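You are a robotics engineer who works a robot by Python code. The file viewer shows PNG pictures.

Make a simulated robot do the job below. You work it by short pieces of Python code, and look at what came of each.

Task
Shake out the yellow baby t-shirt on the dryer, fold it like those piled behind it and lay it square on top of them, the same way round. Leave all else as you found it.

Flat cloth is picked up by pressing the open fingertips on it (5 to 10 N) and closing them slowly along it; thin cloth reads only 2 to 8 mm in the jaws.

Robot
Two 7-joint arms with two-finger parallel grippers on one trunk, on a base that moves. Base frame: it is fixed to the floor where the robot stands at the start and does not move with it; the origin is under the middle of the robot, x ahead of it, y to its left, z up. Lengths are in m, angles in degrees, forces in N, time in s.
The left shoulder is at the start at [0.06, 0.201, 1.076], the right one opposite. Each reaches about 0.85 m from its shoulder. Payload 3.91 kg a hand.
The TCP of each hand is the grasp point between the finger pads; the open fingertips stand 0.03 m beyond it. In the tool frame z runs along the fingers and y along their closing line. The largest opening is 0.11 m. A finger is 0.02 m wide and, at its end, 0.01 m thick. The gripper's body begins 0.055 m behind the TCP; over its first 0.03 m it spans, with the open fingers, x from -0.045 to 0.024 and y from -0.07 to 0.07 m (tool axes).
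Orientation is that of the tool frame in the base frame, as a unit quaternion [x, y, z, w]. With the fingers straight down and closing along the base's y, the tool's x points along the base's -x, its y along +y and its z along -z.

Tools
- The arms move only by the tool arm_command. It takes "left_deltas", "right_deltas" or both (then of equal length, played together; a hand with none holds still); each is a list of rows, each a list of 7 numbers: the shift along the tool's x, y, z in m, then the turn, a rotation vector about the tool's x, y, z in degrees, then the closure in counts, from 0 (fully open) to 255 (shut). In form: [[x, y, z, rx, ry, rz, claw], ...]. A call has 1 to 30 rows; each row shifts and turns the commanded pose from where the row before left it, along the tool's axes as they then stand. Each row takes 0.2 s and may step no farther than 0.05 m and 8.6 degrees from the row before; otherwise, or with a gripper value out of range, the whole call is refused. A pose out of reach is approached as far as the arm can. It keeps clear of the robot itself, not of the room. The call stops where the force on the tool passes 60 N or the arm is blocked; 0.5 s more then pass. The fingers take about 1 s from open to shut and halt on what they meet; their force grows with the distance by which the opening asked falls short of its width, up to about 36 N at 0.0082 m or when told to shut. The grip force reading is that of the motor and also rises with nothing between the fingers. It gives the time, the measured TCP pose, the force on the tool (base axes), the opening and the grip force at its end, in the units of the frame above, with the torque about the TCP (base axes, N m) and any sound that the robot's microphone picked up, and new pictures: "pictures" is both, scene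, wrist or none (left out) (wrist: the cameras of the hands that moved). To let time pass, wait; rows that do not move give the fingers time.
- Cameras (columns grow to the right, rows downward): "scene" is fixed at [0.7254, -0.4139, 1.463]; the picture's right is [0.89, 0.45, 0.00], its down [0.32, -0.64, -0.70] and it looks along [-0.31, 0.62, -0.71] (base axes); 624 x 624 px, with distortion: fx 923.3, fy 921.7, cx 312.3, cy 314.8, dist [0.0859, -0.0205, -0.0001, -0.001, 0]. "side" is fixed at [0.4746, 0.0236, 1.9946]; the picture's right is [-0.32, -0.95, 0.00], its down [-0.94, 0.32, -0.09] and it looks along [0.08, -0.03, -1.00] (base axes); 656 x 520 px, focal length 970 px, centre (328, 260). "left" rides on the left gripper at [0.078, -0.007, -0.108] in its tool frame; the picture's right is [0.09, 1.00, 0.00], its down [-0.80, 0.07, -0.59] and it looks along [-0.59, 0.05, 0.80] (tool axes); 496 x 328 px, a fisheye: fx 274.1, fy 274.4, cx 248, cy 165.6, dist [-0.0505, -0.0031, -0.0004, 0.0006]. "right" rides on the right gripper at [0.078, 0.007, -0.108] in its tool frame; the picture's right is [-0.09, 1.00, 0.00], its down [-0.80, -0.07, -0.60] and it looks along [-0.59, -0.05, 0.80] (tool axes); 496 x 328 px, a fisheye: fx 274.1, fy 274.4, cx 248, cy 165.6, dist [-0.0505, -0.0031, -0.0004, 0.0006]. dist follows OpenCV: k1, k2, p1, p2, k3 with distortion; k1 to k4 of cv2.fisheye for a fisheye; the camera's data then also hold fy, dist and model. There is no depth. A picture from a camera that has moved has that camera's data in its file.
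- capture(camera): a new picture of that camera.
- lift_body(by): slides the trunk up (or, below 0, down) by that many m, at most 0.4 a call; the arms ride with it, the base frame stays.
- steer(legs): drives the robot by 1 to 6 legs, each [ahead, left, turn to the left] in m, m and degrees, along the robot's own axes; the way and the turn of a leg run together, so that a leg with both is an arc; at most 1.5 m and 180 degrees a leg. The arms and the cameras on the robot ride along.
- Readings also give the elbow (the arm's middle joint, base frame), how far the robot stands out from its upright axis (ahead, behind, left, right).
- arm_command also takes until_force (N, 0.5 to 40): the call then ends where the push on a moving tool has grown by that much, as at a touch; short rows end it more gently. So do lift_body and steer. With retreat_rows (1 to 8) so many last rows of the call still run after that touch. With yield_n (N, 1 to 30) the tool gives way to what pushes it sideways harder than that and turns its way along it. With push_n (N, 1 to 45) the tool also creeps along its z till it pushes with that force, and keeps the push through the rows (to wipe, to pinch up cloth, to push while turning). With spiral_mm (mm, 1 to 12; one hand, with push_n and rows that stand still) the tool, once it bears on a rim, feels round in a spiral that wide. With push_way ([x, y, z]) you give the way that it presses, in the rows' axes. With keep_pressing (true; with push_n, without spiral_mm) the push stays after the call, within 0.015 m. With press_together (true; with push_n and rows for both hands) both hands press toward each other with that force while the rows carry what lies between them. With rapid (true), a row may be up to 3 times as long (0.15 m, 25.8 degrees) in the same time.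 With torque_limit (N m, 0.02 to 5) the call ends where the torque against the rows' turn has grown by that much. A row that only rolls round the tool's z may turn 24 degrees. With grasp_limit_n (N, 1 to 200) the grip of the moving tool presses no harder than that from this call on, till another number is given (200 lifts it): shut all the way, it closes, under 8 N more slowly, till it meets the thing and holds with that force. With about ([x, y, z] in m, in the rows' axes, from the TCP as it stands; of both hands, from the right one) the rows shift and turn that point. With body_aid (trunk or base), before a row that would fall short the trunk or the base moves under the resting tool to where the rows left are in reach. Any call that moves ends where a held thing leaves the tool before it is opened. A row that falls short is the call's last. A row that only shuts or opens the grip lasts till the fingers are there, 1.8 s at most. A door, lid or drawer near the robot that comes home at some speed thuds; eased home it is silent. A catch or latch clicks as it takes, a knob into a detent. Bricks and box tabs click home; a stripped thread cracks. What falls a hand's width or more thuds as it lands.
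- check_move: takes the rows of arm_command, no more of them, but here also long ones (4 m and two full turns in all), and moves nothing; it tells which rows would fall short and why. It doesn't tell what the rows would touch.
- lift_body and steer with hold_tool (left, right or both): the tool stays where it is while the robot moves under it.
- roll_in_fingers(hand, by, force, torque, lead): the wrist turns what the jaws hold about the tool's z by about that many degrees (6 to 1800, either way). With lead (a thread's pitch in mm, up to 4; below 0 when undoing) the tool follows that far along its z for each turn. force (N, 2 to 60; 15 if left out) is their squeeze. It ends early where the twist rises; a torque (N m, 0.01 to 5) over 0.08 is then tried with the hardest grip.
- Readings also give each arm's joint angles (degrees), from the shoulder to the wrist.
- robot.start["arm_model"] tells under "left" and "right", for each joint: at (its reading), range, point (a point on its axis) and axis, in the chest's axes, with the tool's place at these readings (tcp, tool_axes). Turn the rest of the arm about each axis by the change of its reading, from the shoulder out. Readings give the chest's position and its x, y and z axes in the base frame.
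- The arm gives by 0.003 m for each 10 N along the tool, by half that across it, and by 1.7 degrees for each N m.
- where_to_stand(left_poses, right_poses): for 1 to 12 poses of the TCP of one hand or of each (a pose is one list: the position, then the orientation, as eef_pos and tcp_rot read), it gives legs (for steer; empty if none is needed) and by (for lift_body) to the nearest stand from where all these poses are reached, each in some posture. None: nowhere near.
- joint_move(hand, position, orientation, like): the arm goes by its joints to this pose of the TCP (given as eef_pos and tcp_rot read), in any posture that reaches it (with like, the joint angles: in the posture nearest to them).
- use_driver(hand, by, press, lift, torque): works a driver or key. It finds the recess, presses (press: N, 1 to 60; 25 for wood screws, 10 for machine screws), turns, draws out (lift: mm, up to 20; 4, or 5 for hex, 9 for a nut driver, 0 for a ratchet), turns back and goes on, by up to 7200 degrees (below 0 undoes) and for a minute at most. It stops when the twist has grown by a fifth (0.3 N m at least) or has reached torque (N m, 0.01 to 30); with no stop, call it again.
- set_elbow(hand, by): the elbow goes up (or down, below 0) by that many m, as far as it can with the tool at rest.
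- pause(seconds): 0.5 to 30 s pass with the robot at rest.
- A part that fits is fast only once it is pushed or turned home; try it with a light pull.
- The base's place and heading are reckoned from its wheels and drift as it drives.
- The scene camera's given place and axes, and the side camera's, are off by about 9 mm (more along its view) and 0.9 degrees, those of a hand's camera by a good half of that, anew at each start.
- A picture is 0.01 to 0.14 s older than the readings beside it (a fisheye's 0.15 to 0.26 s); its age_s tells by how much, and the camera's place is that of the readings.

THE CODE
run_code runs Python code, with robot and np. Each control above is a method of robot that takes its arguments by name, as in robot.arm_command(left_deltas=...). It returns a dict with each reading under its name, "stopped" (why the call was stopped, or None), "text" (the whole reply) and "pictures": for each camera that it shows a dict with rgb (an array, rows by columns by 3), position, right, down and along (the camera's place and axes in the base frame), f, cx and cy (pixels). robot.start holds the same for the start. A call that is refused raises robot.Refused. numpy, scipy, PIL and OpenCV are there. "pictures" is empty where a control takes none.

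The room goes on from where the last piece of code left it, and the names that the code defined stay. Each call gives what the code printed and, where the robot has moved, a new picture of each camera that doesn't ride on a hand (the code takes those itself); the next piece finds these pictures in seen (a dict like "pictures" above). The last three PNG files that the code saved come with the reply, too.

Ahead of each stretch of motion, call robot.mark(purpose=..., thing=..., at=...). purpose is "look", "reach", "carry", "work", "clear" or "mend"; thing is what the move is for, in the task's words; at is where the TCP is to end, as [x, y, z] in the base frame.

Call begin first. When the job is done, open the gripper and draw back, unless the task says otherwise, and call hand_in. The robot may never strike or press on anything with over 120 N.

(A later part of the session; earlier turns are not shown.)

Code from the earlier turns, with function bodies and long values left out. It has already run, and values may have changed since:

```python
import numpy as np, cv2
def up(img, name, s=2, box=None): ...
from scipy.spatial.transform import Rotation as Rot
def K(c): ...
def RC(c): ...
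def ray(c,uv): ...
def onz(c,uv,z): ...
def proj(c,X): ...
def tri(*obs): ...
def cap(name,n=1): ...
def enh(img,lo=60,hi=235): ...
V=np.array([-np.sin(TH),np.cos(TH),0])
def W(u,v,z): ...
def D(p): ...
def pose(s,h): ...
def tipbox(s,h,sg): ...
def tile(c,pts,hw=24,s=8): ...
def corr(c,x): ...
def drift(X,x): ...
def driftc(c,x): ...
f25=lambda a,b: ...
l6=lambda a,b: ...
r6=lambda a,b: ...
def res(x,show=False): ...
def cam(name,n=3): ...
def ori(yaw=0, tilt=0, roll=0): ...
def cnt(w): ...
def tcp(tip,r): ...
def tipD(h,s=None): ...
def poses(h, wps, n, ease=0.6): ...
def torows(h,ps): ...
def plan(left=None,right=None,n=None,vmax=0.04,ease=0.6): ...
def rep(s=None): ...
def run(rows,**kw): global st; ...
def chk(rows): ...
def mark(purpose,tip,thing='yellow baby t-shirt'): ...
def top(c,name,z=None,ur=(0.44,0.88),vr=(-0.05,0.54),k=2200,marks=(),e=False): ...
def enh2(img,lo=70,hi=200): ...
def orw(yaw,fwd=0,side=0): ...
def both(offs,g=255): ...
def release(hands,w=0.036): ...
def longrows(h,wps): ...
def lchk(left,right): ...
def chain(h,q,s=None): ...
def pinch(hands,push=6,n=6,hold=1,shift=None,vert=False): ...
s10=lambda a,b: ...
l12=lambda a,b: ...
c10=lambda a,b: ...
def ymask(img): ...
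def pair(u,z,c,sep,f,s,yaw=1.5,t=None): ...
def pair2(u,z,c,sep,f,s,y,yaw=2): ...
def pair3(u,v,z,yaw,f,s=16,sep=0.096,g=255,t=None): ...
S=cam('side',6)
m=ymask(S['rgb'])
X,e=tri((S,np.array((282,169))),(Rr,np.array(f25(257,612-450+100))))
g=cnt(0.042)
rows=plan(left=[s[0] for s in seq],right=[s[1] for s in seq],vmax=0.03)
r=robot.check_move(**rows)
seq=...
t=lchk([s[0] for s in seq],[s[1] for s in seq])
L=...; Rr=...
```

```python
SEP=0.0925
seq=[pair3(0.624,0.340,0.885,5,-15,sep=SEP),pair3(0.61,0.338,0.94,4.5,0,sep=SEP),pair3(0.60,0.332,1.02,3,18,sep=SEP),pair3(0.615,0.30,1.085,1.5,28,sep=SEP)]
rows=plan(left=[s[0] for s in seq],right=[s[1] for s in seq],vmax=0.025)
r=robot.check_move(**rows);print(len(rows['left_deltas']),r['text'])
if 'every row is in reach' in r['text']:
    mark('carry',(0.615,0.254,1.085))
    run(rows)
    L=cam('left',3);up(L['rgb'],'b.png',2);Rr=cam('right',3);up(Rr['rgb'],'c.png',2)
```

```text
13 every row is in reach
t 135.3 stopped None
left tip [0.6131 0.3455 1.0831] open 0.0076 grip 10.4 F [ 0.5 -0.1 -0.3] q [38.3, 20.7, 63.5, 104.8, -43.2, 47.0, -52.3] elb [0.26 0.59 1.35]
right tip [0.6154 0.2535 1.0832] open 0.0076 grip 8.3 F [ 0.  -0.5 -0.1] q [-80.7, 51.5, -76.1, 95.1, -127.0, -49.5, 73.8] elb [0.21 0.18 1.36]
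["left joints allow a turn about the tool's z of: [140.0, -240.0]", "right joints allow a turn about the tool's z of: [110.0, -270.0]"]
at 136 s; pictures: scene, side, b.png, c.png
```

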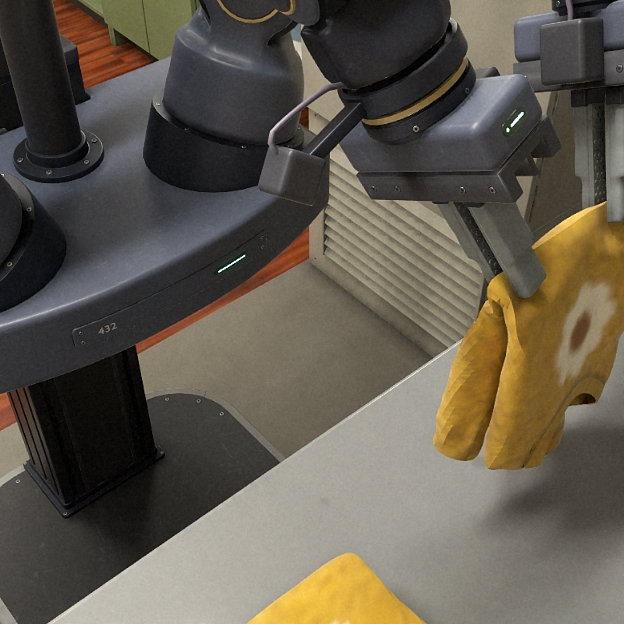

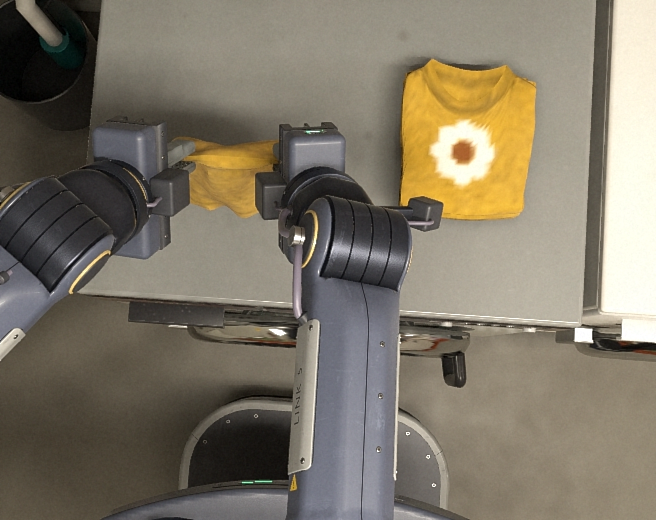

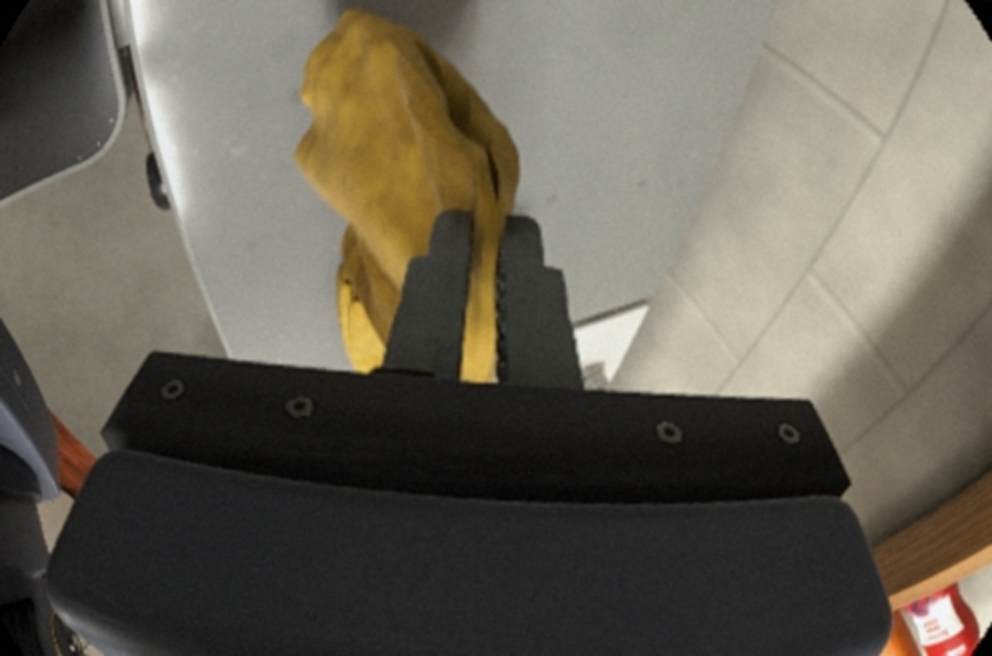

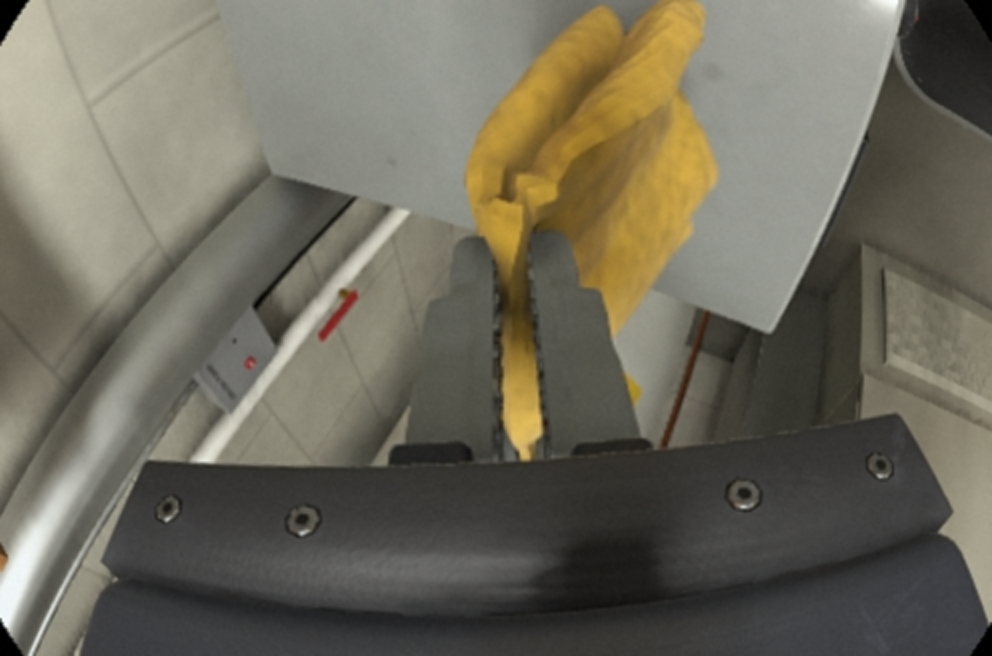

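```python
C=cam('scene',6);S=cam('side',6);L=cam('left',4);Rr=cam('right',4)
up(C['rgb'],'a.png',4.2,(410,190,624,490));up(S['rgb'],'b.png',8,(165,115,300,235))
for nm,o in (('hem mid',[(S,np.array((243,217))),(L,np.array((296/2,156/2)))]),('hem mid2',[(S,np.array((243,217))),(Rr,np.array((716/2,180/2)))]),
   ('hem right corner',[(C,np.array((445,457))),(Rr,np.array((685/2,3/2)))]),('shoulder right',[(C,np.array((490,468))),(Rr,np.array((605/2,7/2)))])):
    X,e=tri(*o);print(nm,D(X),e)
for uv in [(563,408),(597,402),(532,468),(490,468),(578,330)]:
    d=D(ray(C,np.array(uv)));o=D(C['position']);print(uv,[(o+d*(u-o[0])/d[0]).round(3) for u in(0.62,0.63,0.64)])
print('pile corner',D(tri((S,np.array((401,206.5))),(C,np.array((351,553))))[0]))
for z in(0.90,0.91): print(z,D(onz(S,[(401,207),(462,213.5),(522,211),(536,85),(406,74),(432,59),(506,65),(462.5,151.5)],z)))
```

```text
hem mid [0.5774 0.3022 0.9482] [array([ 0.2, -1.9]), array([-1.9,  0.3])]
hem mid2 [0.5742 0.3018 0.9495] [array([0.2, 0.9]), array([-1. , -0.1])]
hem right corner [0.6043 0.2248 0.9228] [array([-0.,  0.]), array([-0.,  0.])]
shoulder right [0.6378 0.2306 0.9395] [array([-0.8,  0.4]), array([-0.3,  0.5])]
(563, 408) [array([0.62 , 0.348, 0.894]), array([0.63 , 0.327, 0.92 ]), array([0.64 , 0.306, 0.946])]
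(597, 402) [array([0.62 , 0.405, 0.856]), array([0.63 , 0.381, 0.884]), array([0.64 , 0.358, 0.912])]
(532, 468) [array([0.62 , 0.326, 0.833]), array([0.63 , 0.306, 0.862]), array([0.64 , 0.286, 0.891])]
(490, 468) [array([0.62 , 0.262, 0.892]), array([0.63 , 0.245, 0.919]), array([0.64 , 0.228, 0.945])]
(578, 330) [array([0.62 , 0.334, 0.993]), array([0.63 , 0.314, 1.014]), array([0.64 , 0.294, 1.036])]
pile corner [0.6054 0.1304 0.8982]
0.9 [[ 0.6034  0.1291  0.9   ]
 [ 0.5998  0.0599  0.9   ]
 [ 0.6064 -0.0077  0.9   ]
 [ 0.753  -0.0184  0.9   ]
 [ 0.7576  0.1309  0.9   ]
 [ 0.7769  0.1019  0.9   ]
 [ 0.7745  0.0168  0.9   ]
 [ 0.671   0.0624  0.9   ]]
0.91 [[ 0.6018  0.1298  0.91  ]
 [ 0.5983  0.0612  0.91  ]
 [ 0.6048 -0.0058  0.91  ]
 [ 0.75   -0.0164  0.91  ]
 [ 0.7546  0.1315  0.91  ]
 [ 0.7737  0.1028  0.91  ]
 [ 0.7714  0.0185  0.91  ]
 [ 0.6688  0.0636  0.91  ]]
at 137 s; pictures: a.png, b.png
```

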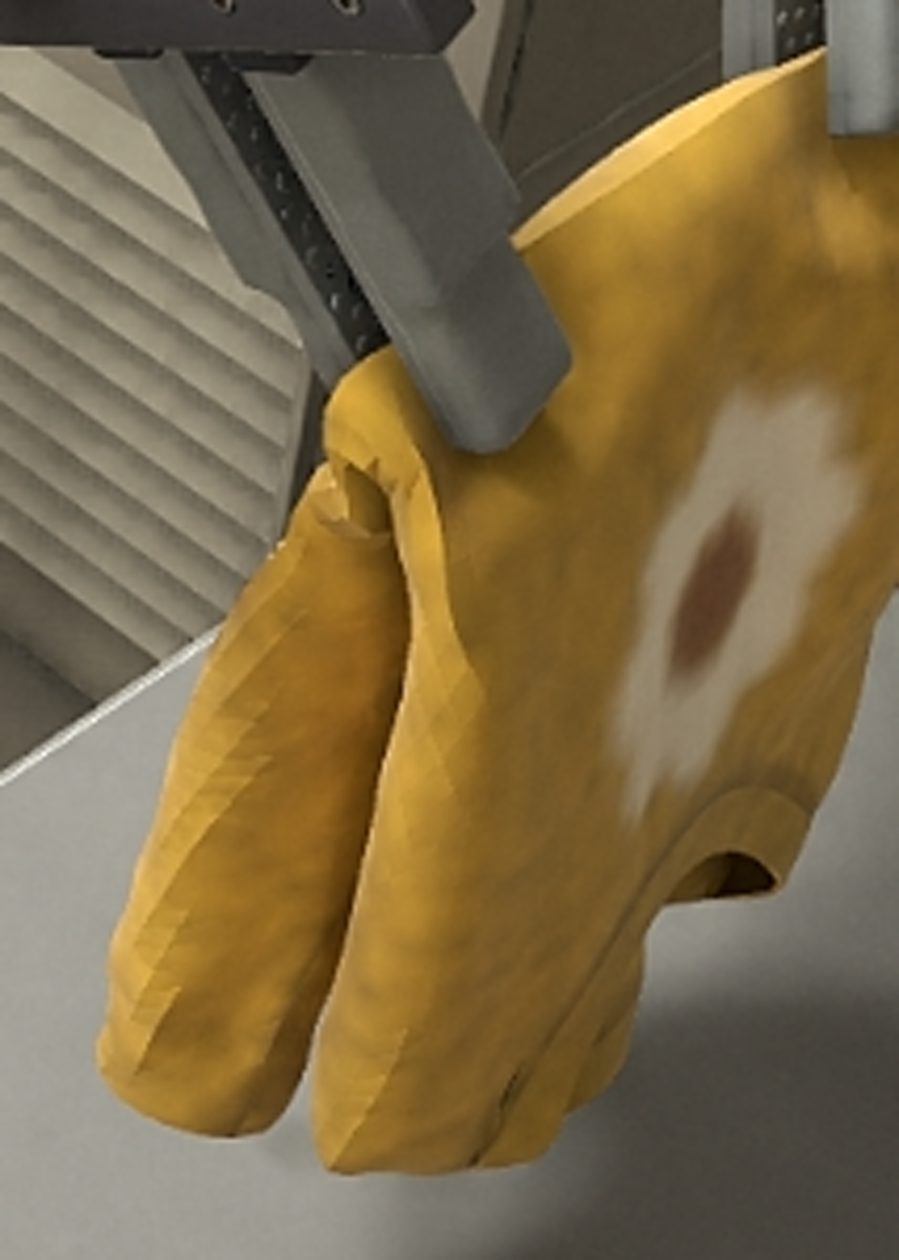

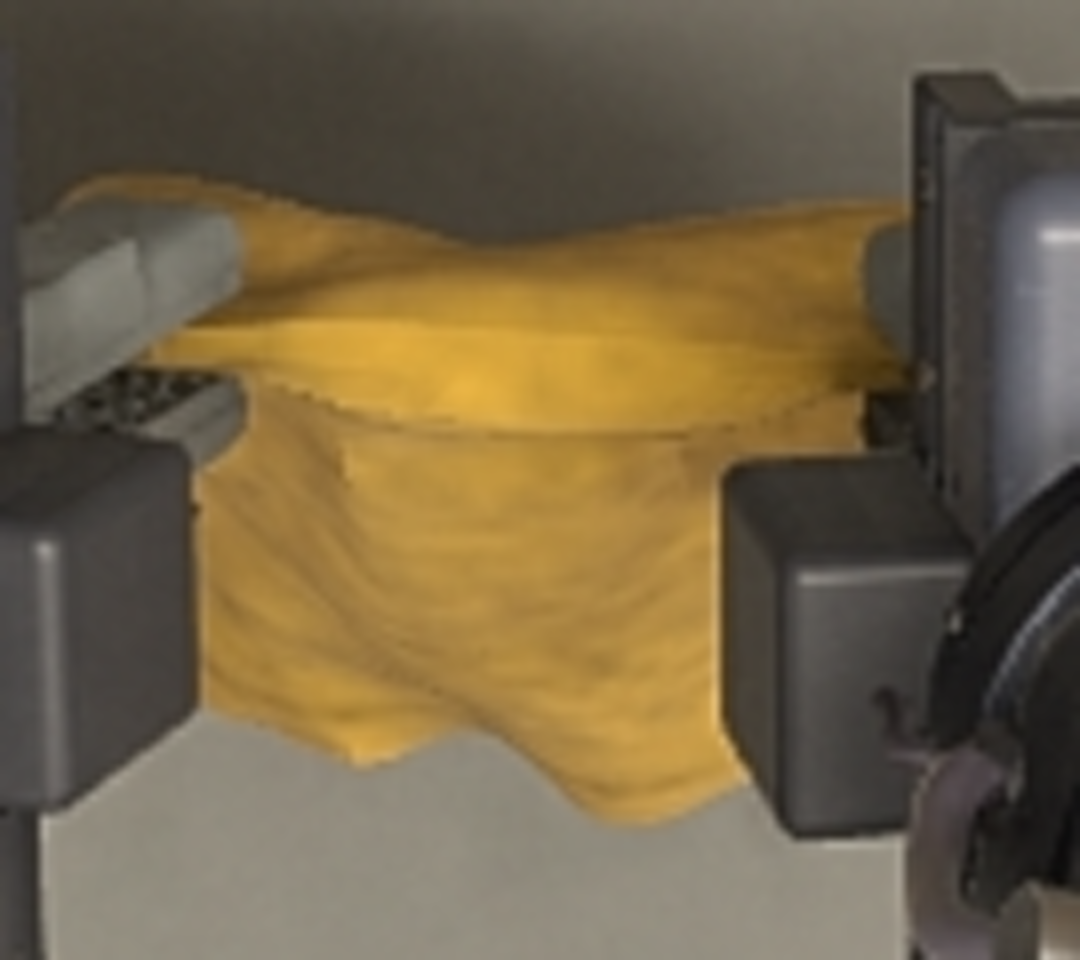

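```python
VC=0.0605
seq=[pair3(0.69,0.17,1.10,0.5,31,sep=SEP),pair3(0.775,0.075,1.095,-0.5,33,sep=SEP),pair3(0.787,VC,1.075,-0.5,33,sep=SEP)]
rows=plan(left=[s[0] for s in seq],right=[s[1] for s in seq],vmax=0.03,ease=0.8)
r=robot.check_move(**rows);print(len(rows['left_deltas']),r['text'])
if 'every row is in reach' in r['text']:
    mark('carry',(0.62,0.014,0.921))
    run(rows)
    L=cam('left',3);up(L['rgb'],'b.png',2);Rr=cam('right',3);up(Rr['rgb'],'c.png',2)
```

```text
15 every row is in reach
t 141.3 stopped None
left tip [0.7874 0.1074 1.074 ] open 0.0076 grip 9.9 F [ 0.6 -0.2 -0.1] q [-12.4, 61.4, 44.8, 52.6, -66.9, 59.3, -42.7] elb [0.46 0.41 1.25]
right tip [0.7856 0.0146 1.0749] open 0.0074 grip 7.9 F [ 0.1 -0.6  0.1] q [-34.3, 50.1, -66.8, 69.4, -121.2, -57.7, 50.4] elb [0.38 0.07 1.33]
["left joints allow a turn about the tool's z of: [130.0, -250.0]", "right joints allow a turn about the tool's z of: [120.0, -240.0]"]
at 142 s; pictures: scene, side, b.png, c.png
```

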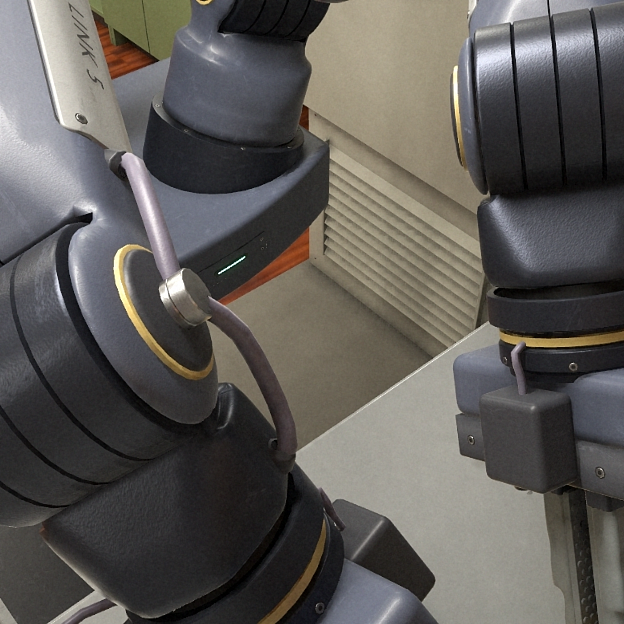

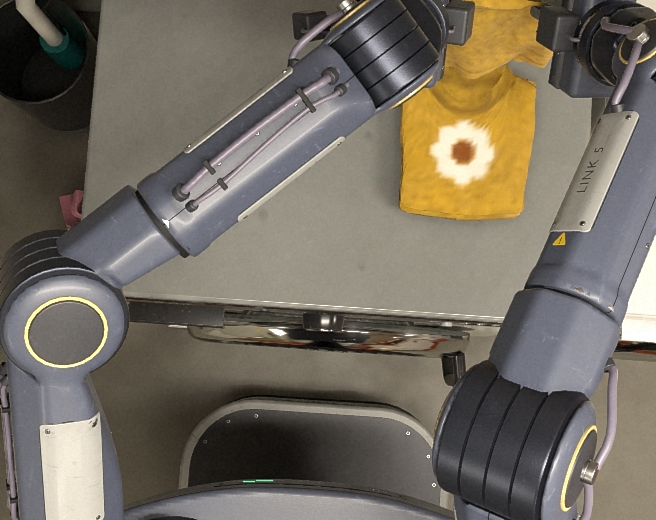

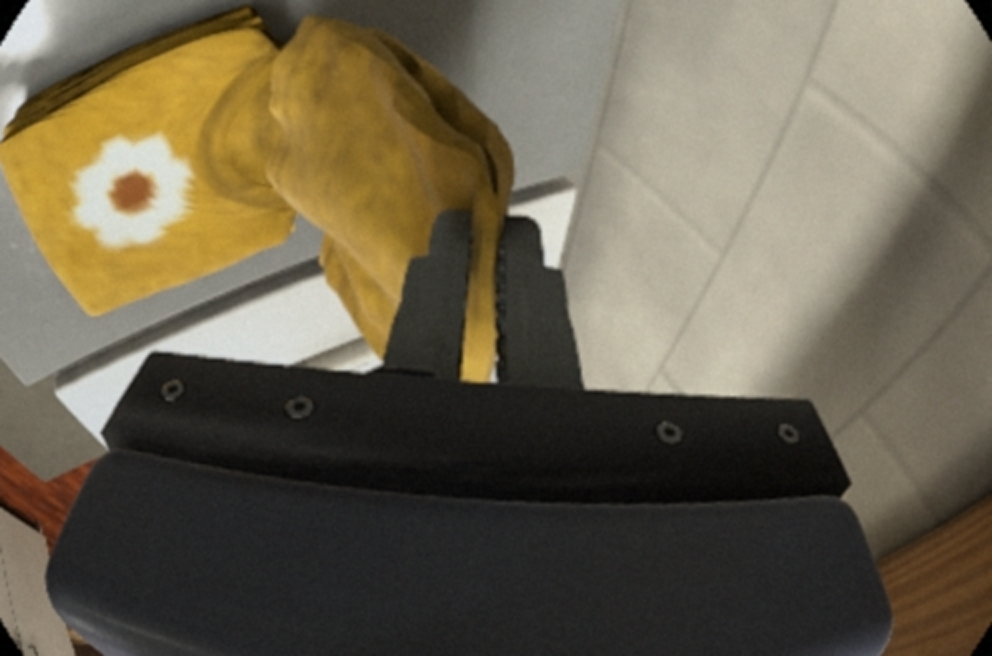

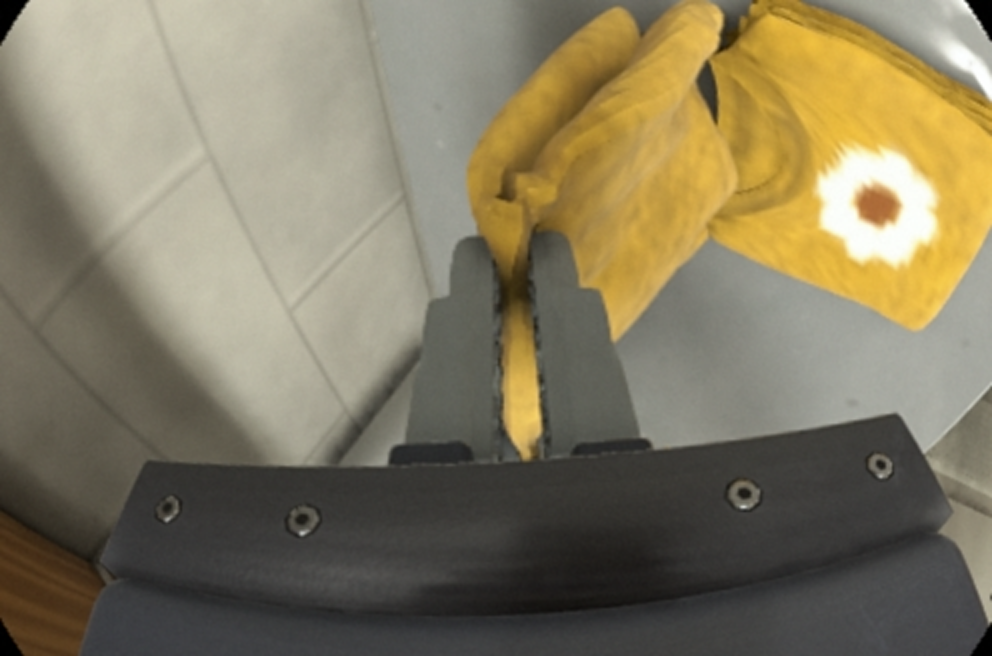

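```python
pts=[(0.776,1.06,33),(0.752,1.047,35),(0.72,1.034,38),(0.68,1.008,42),(0.647,0.972,46),(0.628,0.938,49),(0.622,0.922,50)]
seq=[pair3(u,VC,z,-0.5,f,sep=SEP) for u,z,f in pts]
rows=plan(left=[s[0] for s in seq],right=[s[1] for s in seq],vmax=0.016,ease=0.5)
r=robot.check_move(**rows);print(len(rows['left_deltas']),r['text'])
if 'every row is in reach' in r['text']:
    mark('carry',(0.622,0.014,0.922))
    run(rows)
    L=cam('left',3);up(L['rgb'],'b.png',2);Rr=cam('right',3);up(Rr['rgb'],'c.png',2)
    S=cam('side',4)
    PILE=[tuple(p[:2]) for p in D(onz(S,[(401,207),(462,213.5),(522,211),(536,85),(406,74),(432,59),(506,65),(462.5,151.5)],0.903))]
    top(S,'a.png',z=0.922,vr=(-0.08,0.2),ur=(0.54,0.83),k=3800,marks=PILE)
```

```text
19 every row is in reach
t 147.0 stopped None
left tip [0.6223 0.1074 0.9224] open 0.0076 grip 10.1 F [ 0.9 -1.1  1.3] q [-13.8, 57.0, 30.1, 110.6, -129.8, 50.7, 37.9] elb [0.44 0.41 1.27]
right tip [0.6216 0.0127 0.9217] open 0.0074 grip 7.9 F [-1.6 -0.8  2.6] q [-31.7, 41.8, -53.3, 127.3, -49.8, -45.2, -47.1] elb [0.35 0.03 1.35]
["left joints allow a turn about the tool's z of: [280.0, -190.0]", "right joints allow a turn about the tool's z of: [360.0, -150.0]"]
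at 148 s; pictures: scene, side, b.png, c.png, a.png
```

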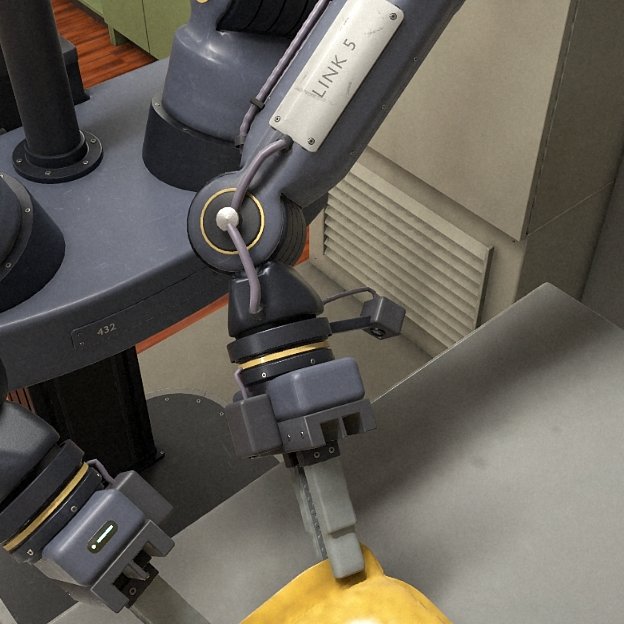

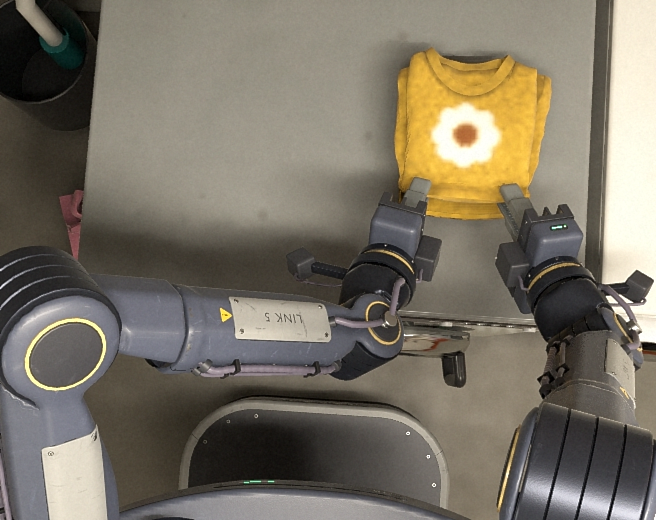

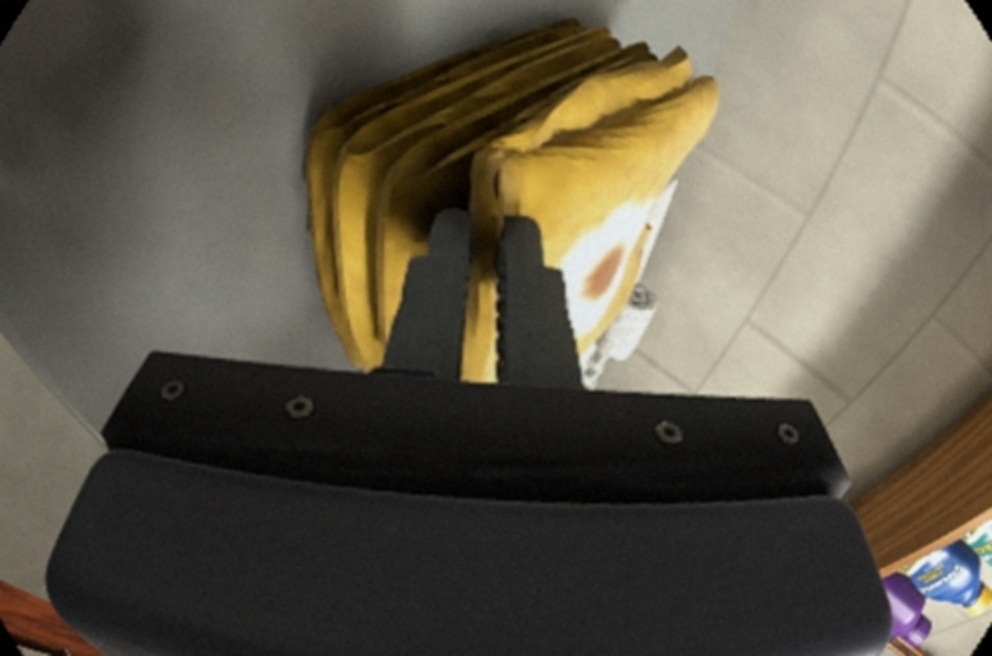

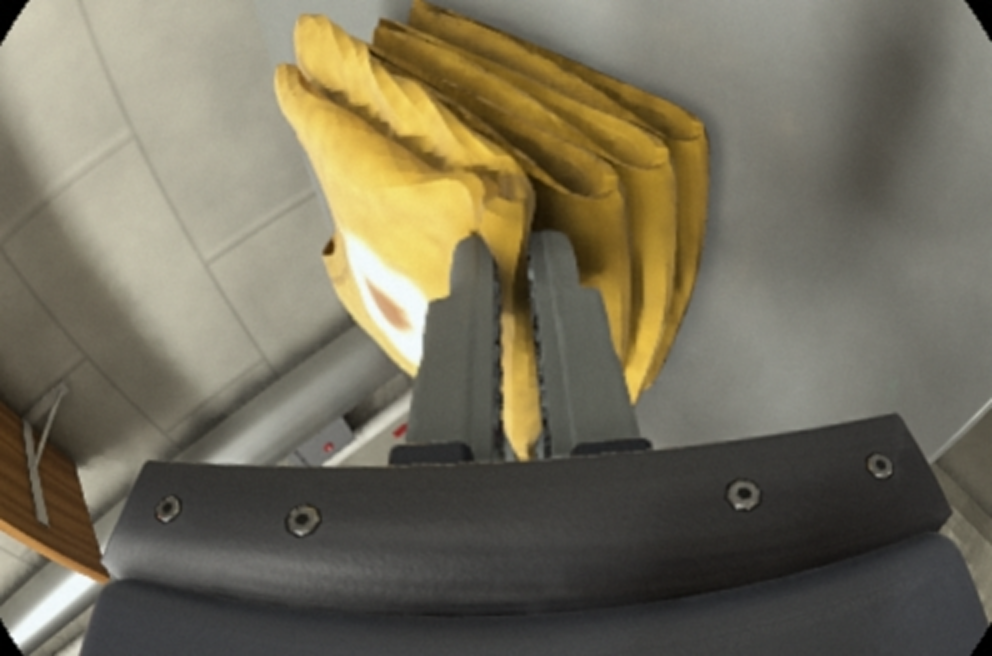

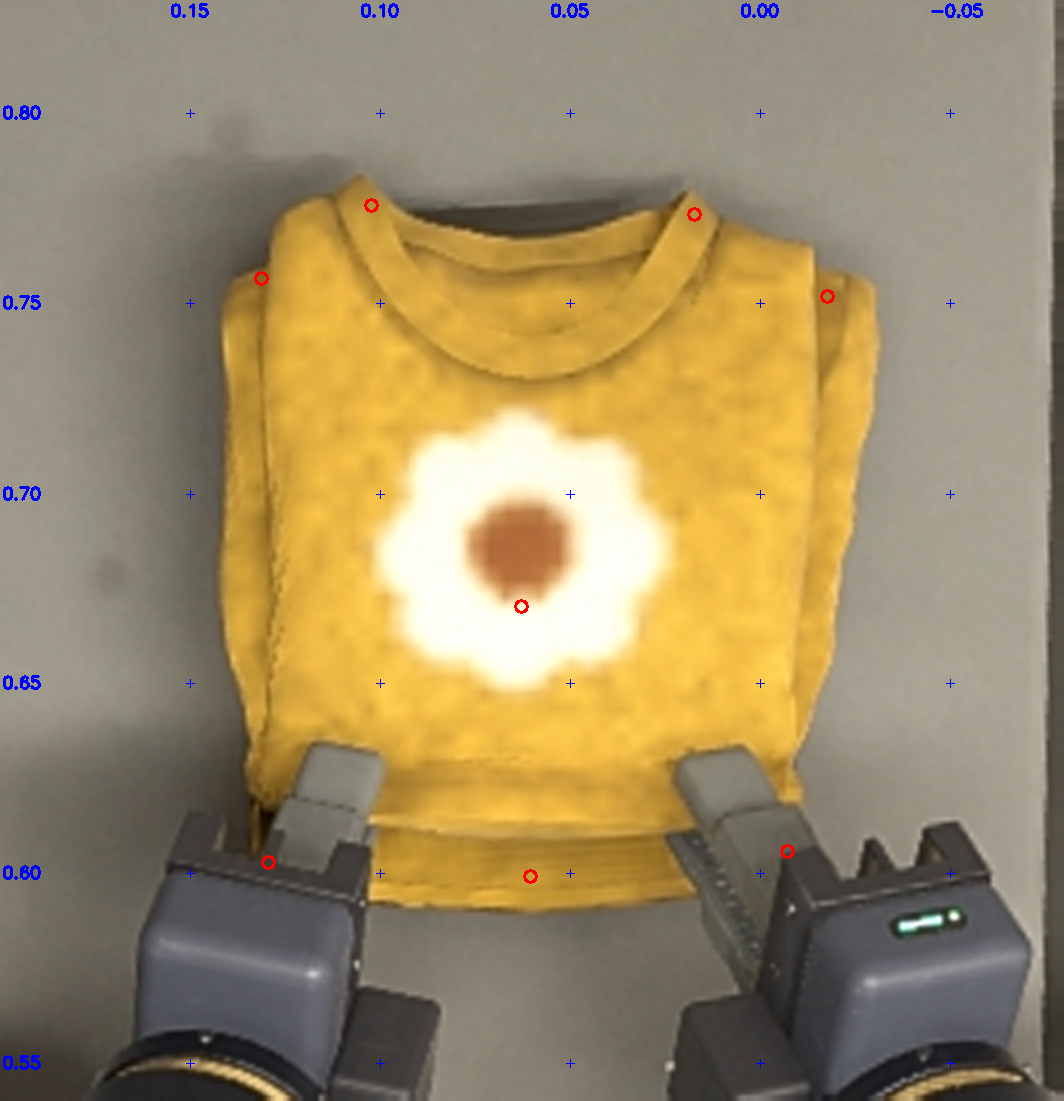

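```python
seq=[pair3(0.616,VC,0.925,-0.5,50,sep=SEP)]
mark('carry',(0.616,0.014,0.925))
run(plan(left=[s[0] for s in seq],right=[s[1] for s in seq],n=2))
mark('clear',(0.54,-0.02,0.97))
g=cnt(0.02)
seq=[pair3(0.615,VC,0.928,-0.5,50,sep=SEP,g=g)]
rows=plan(left=[s[0] for s in seq],right=[s[1] for s in seq],n=2)
for k in rows: rows[k].append([0,0,0,0,0,0,float(round(g))])
run(rows)
seq=[pair3(0.585,VC,0.931,-0.5,48,sep=SEP+0.004,g=g),pair3(0.555,VC,0.955,-0.5,38,sep=0.15,g=cnt(0.03))]
rows=plan(left=[s[0] for s in seq],right=[s[1] for s in seq],vmax=0.018)
r=robot.check_move(**rows);print(len(rows['left_deltas']),r['text'])
if 'every row is in reach' in r['text']:
    run(rows)
    L=cam('left',3);up(L['rgb'],'b.png',2);Rr=cam('right',3);up(Rr['rgb'],'c.png',2)
    S=cam('side',4)
    top(S,'a.png',z=0.922,vr=(-0.08,0.2),ur=(0.54,0.83),k=3800,marks=PILE)
```

```text
t 149.1 stopped None
left tip [0.6169 0.1069 0.9249] open 0.0076 grip 10.1 F [ 1.2 -0.2  0.5] q [-14.1, 56.7, 30.5, 111.7, -130.2, 51.7, 39.0] elb [0.44 0.41 1.27]
right tip [0.6157 0.0147 0.9248] open 0.0074 grip 7.6 F [ 0.5 -1.3  0.4] q [-32.8, 40.3, -53.7, 128.4, -50.5, -43.9, -46.8] elb [0.35 0.03 1.36]
["left joints allow a turn about the tool's z of: [280.0, -190.0]", "right joints allow a turn about the tool's z of: [360.0, -150.0]"]
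t 150.0 stopped None
left tip [0.6152 0.1067 0.9276] open 0.0196 grip 0.1 F [ 0.5 -0.3 -0.1] q [-14.5, 56.4, 30.7, 111.8, -129.2, 52.1, 38.9] elb [0.44 0.41 1.28]
right tip [0.6152 0.0143 0.928 ] open 0.0194 grip 0.1 F [-0.1 -0.5  0.3] q [-33.0, 39.8, -53.9, 128.7, -50.2, -44.2, -47.3] elb [0.34 0.03 1.36]
["left joints allow a turn about the tool's z of: [280.0, -190.0]", "right joints allow a turn about the tool's z of: [360.0, -150.0]"]
6 every row is in reach
t 151.9 stopped None
left tip [0.5557 0.1355 0.9558] open 0.0304 grip 0.1 F [ 0.2 -0.1 -0.3] q [-12.0, 43.7, 35.9, 118.6, -105.4, 44.1, 26.8] elb [0.4  0.45 1.32]
right tip [ 0.5543 -0.0143  0.9556] open 0.0314 grip 0.0 F [-0.1 -0.5  0.4] q [-36.6, 18.9, -56.9, 130.8, -91.8, -23.4, -15.9] elb [ 0.25 -0.04  1.4 ]
["left joints allow a turn about the tool's z of: [200.0, -190.0]", "right joints allow a turn about the tool's z of: [190.0, -150.0]"]
at 152 s; pictures: scene, side, b.png, c.png, a.png
```

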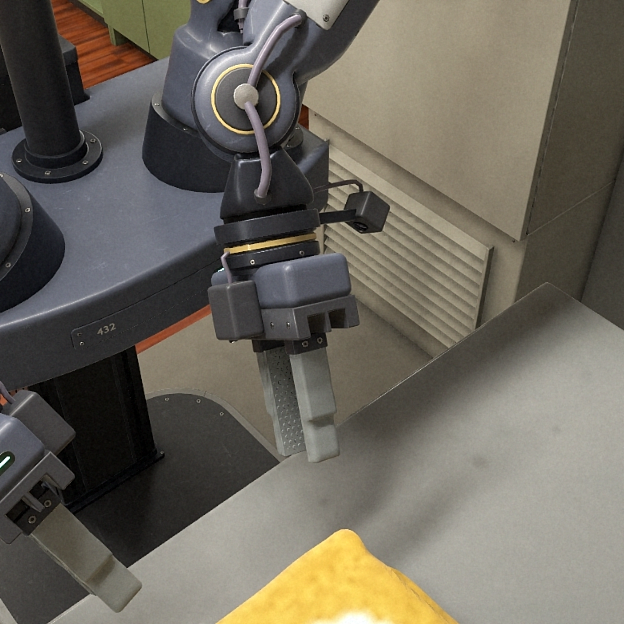

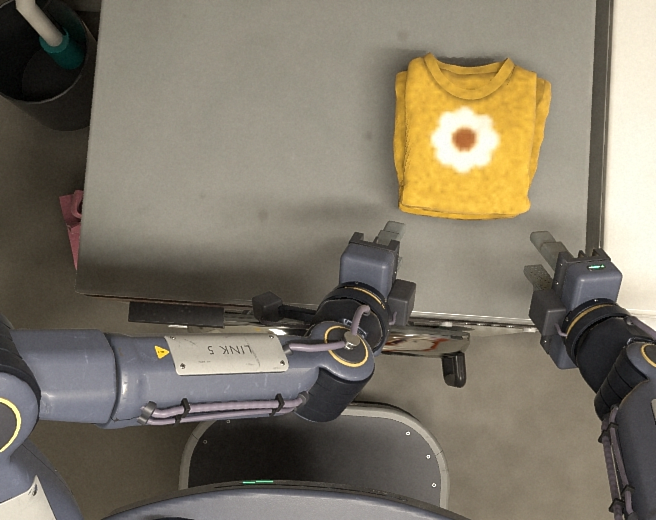

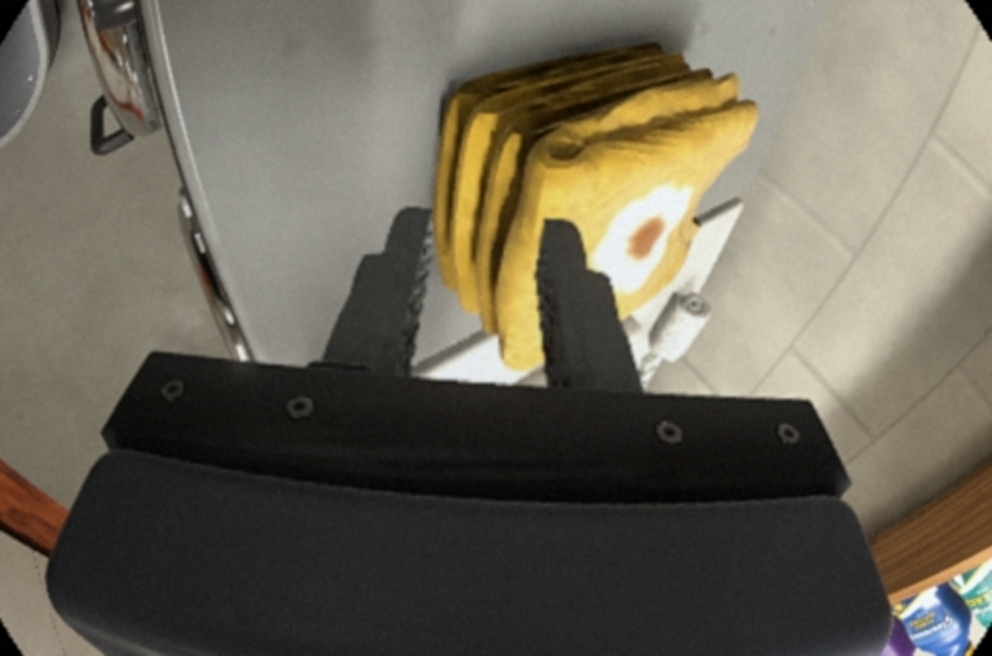

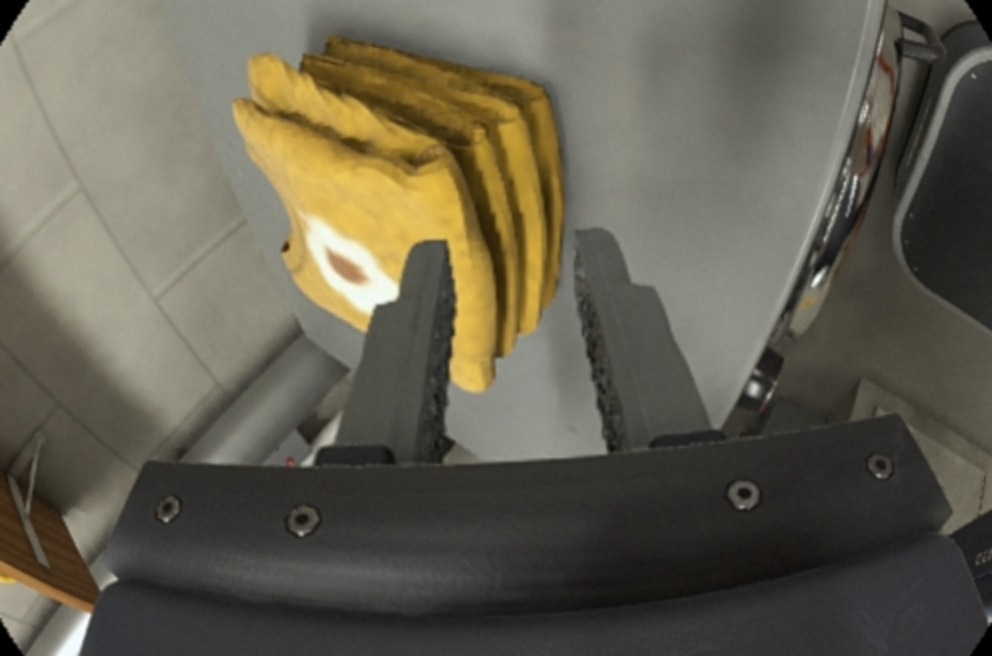

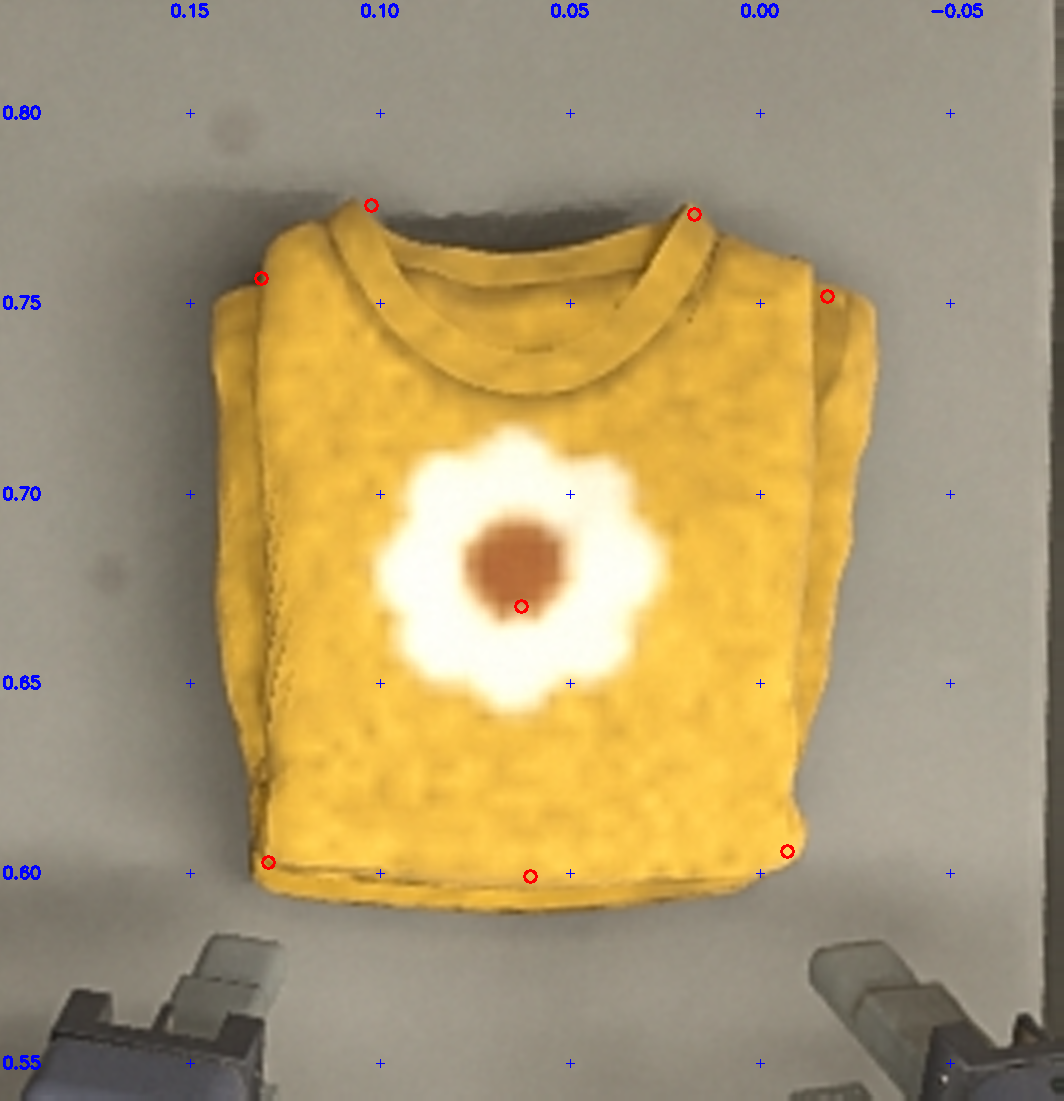

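```python
rep()
S=cam('side',4); top(S,'a.png',z=0.922,vr=(-0.08,0.2),ur=(0.54,0.83),k=3000,marks=PILE)
C=cam('scene',4)
from PIL import Image
Image.fromarray(np.asarray(C['rgb']).astype(np.uint8)).resize((1248,1248),Image.LANCZOS).save('b.png')
```

```text
t 151.9 stopped None
left tip [0.5557 0.1355 0.9558] open 0.0304 grip 0.1 F [ 0.2 -0.1 -0.3] q [-12.0, 43.7, 35.9, 118.6, -105.4, 44.1, 26.8] elb [0.4  0.45 1.32]
right tip [ 0.5543 -0.0143  0.9556] open 0.0314 grip 0.0 F [-0.1 -0.5  0.4] q [-36.6, 18.9, -56.9, 130.8, -91.8, -23.4, -15.9] elb [ 0.25 -0.04  1.4 ]
["left joints allow a turn about the tool's z of: [200.0, -190.0]", "right joints allow a turn about the tool's z of: [190.0, -150.0]"]
at 152 s; pictures: a.png, b.png
```

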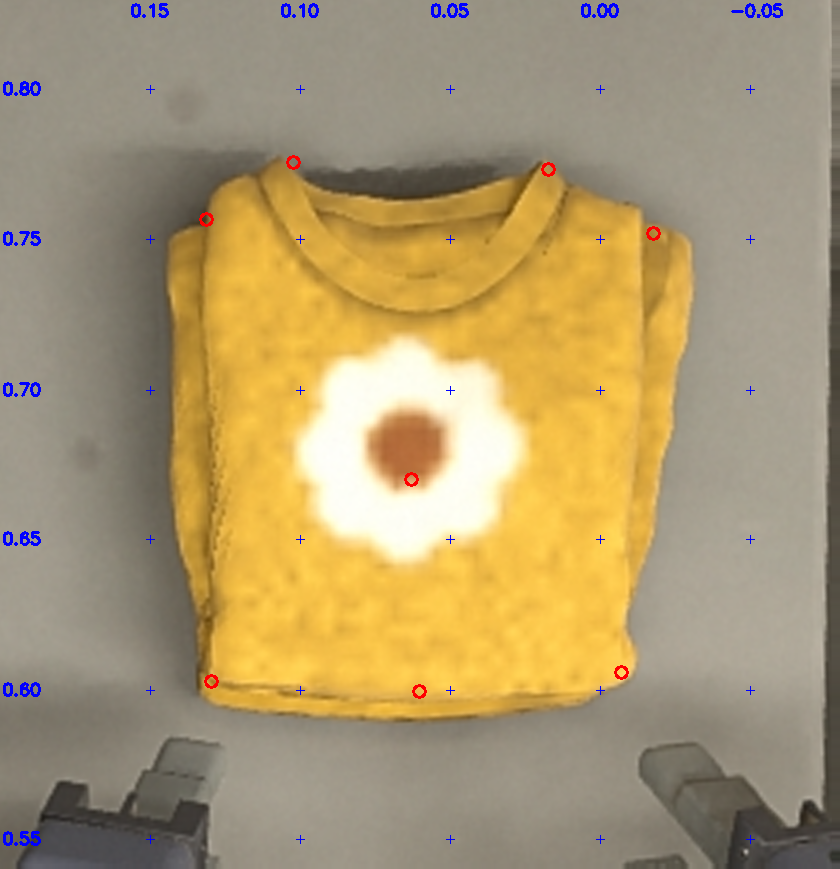

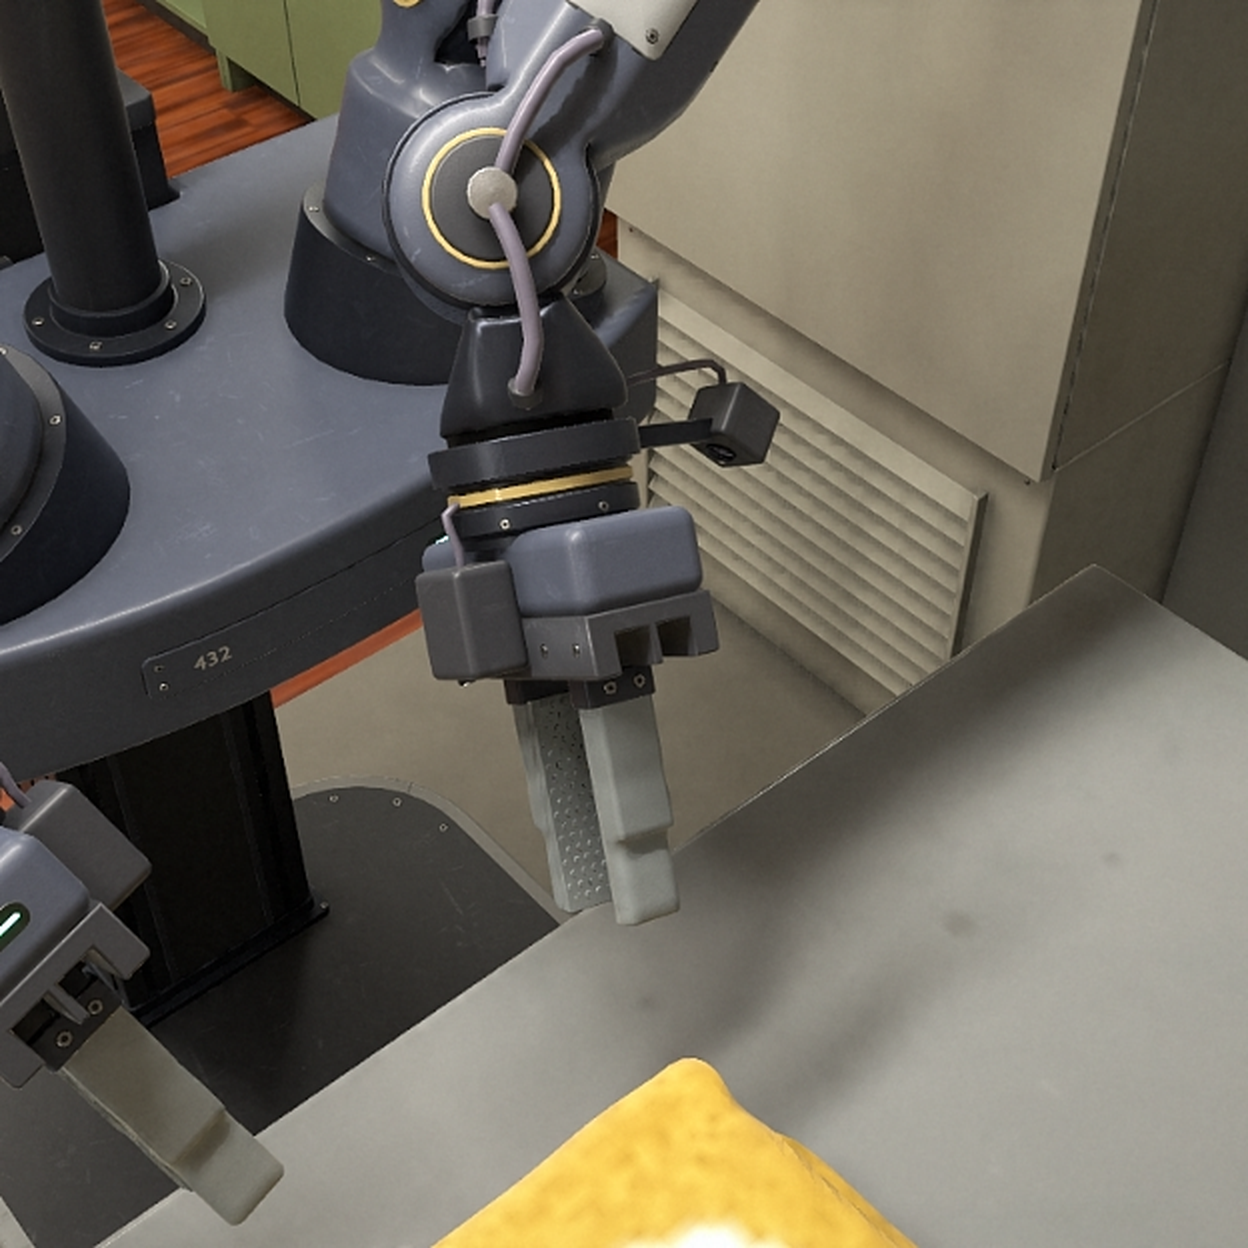

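```python
L=cam('left',4); R=cam('right',4)
for c,n in((L,'a.png'),(R,'b.png')):
    Image.fromarray(np.asarray(c['rgb']).astype(np.uint8)).resize((1240,820),Image.LANCZOS).save(n)
Image.fromarray(np.asarray(S['rgb']).astype(np.uint8)).resize((1312,1040),Image.LANCZOS).save('c.png')
```

```text
at 152 s; pictures: a.png, b.png, c.png
```

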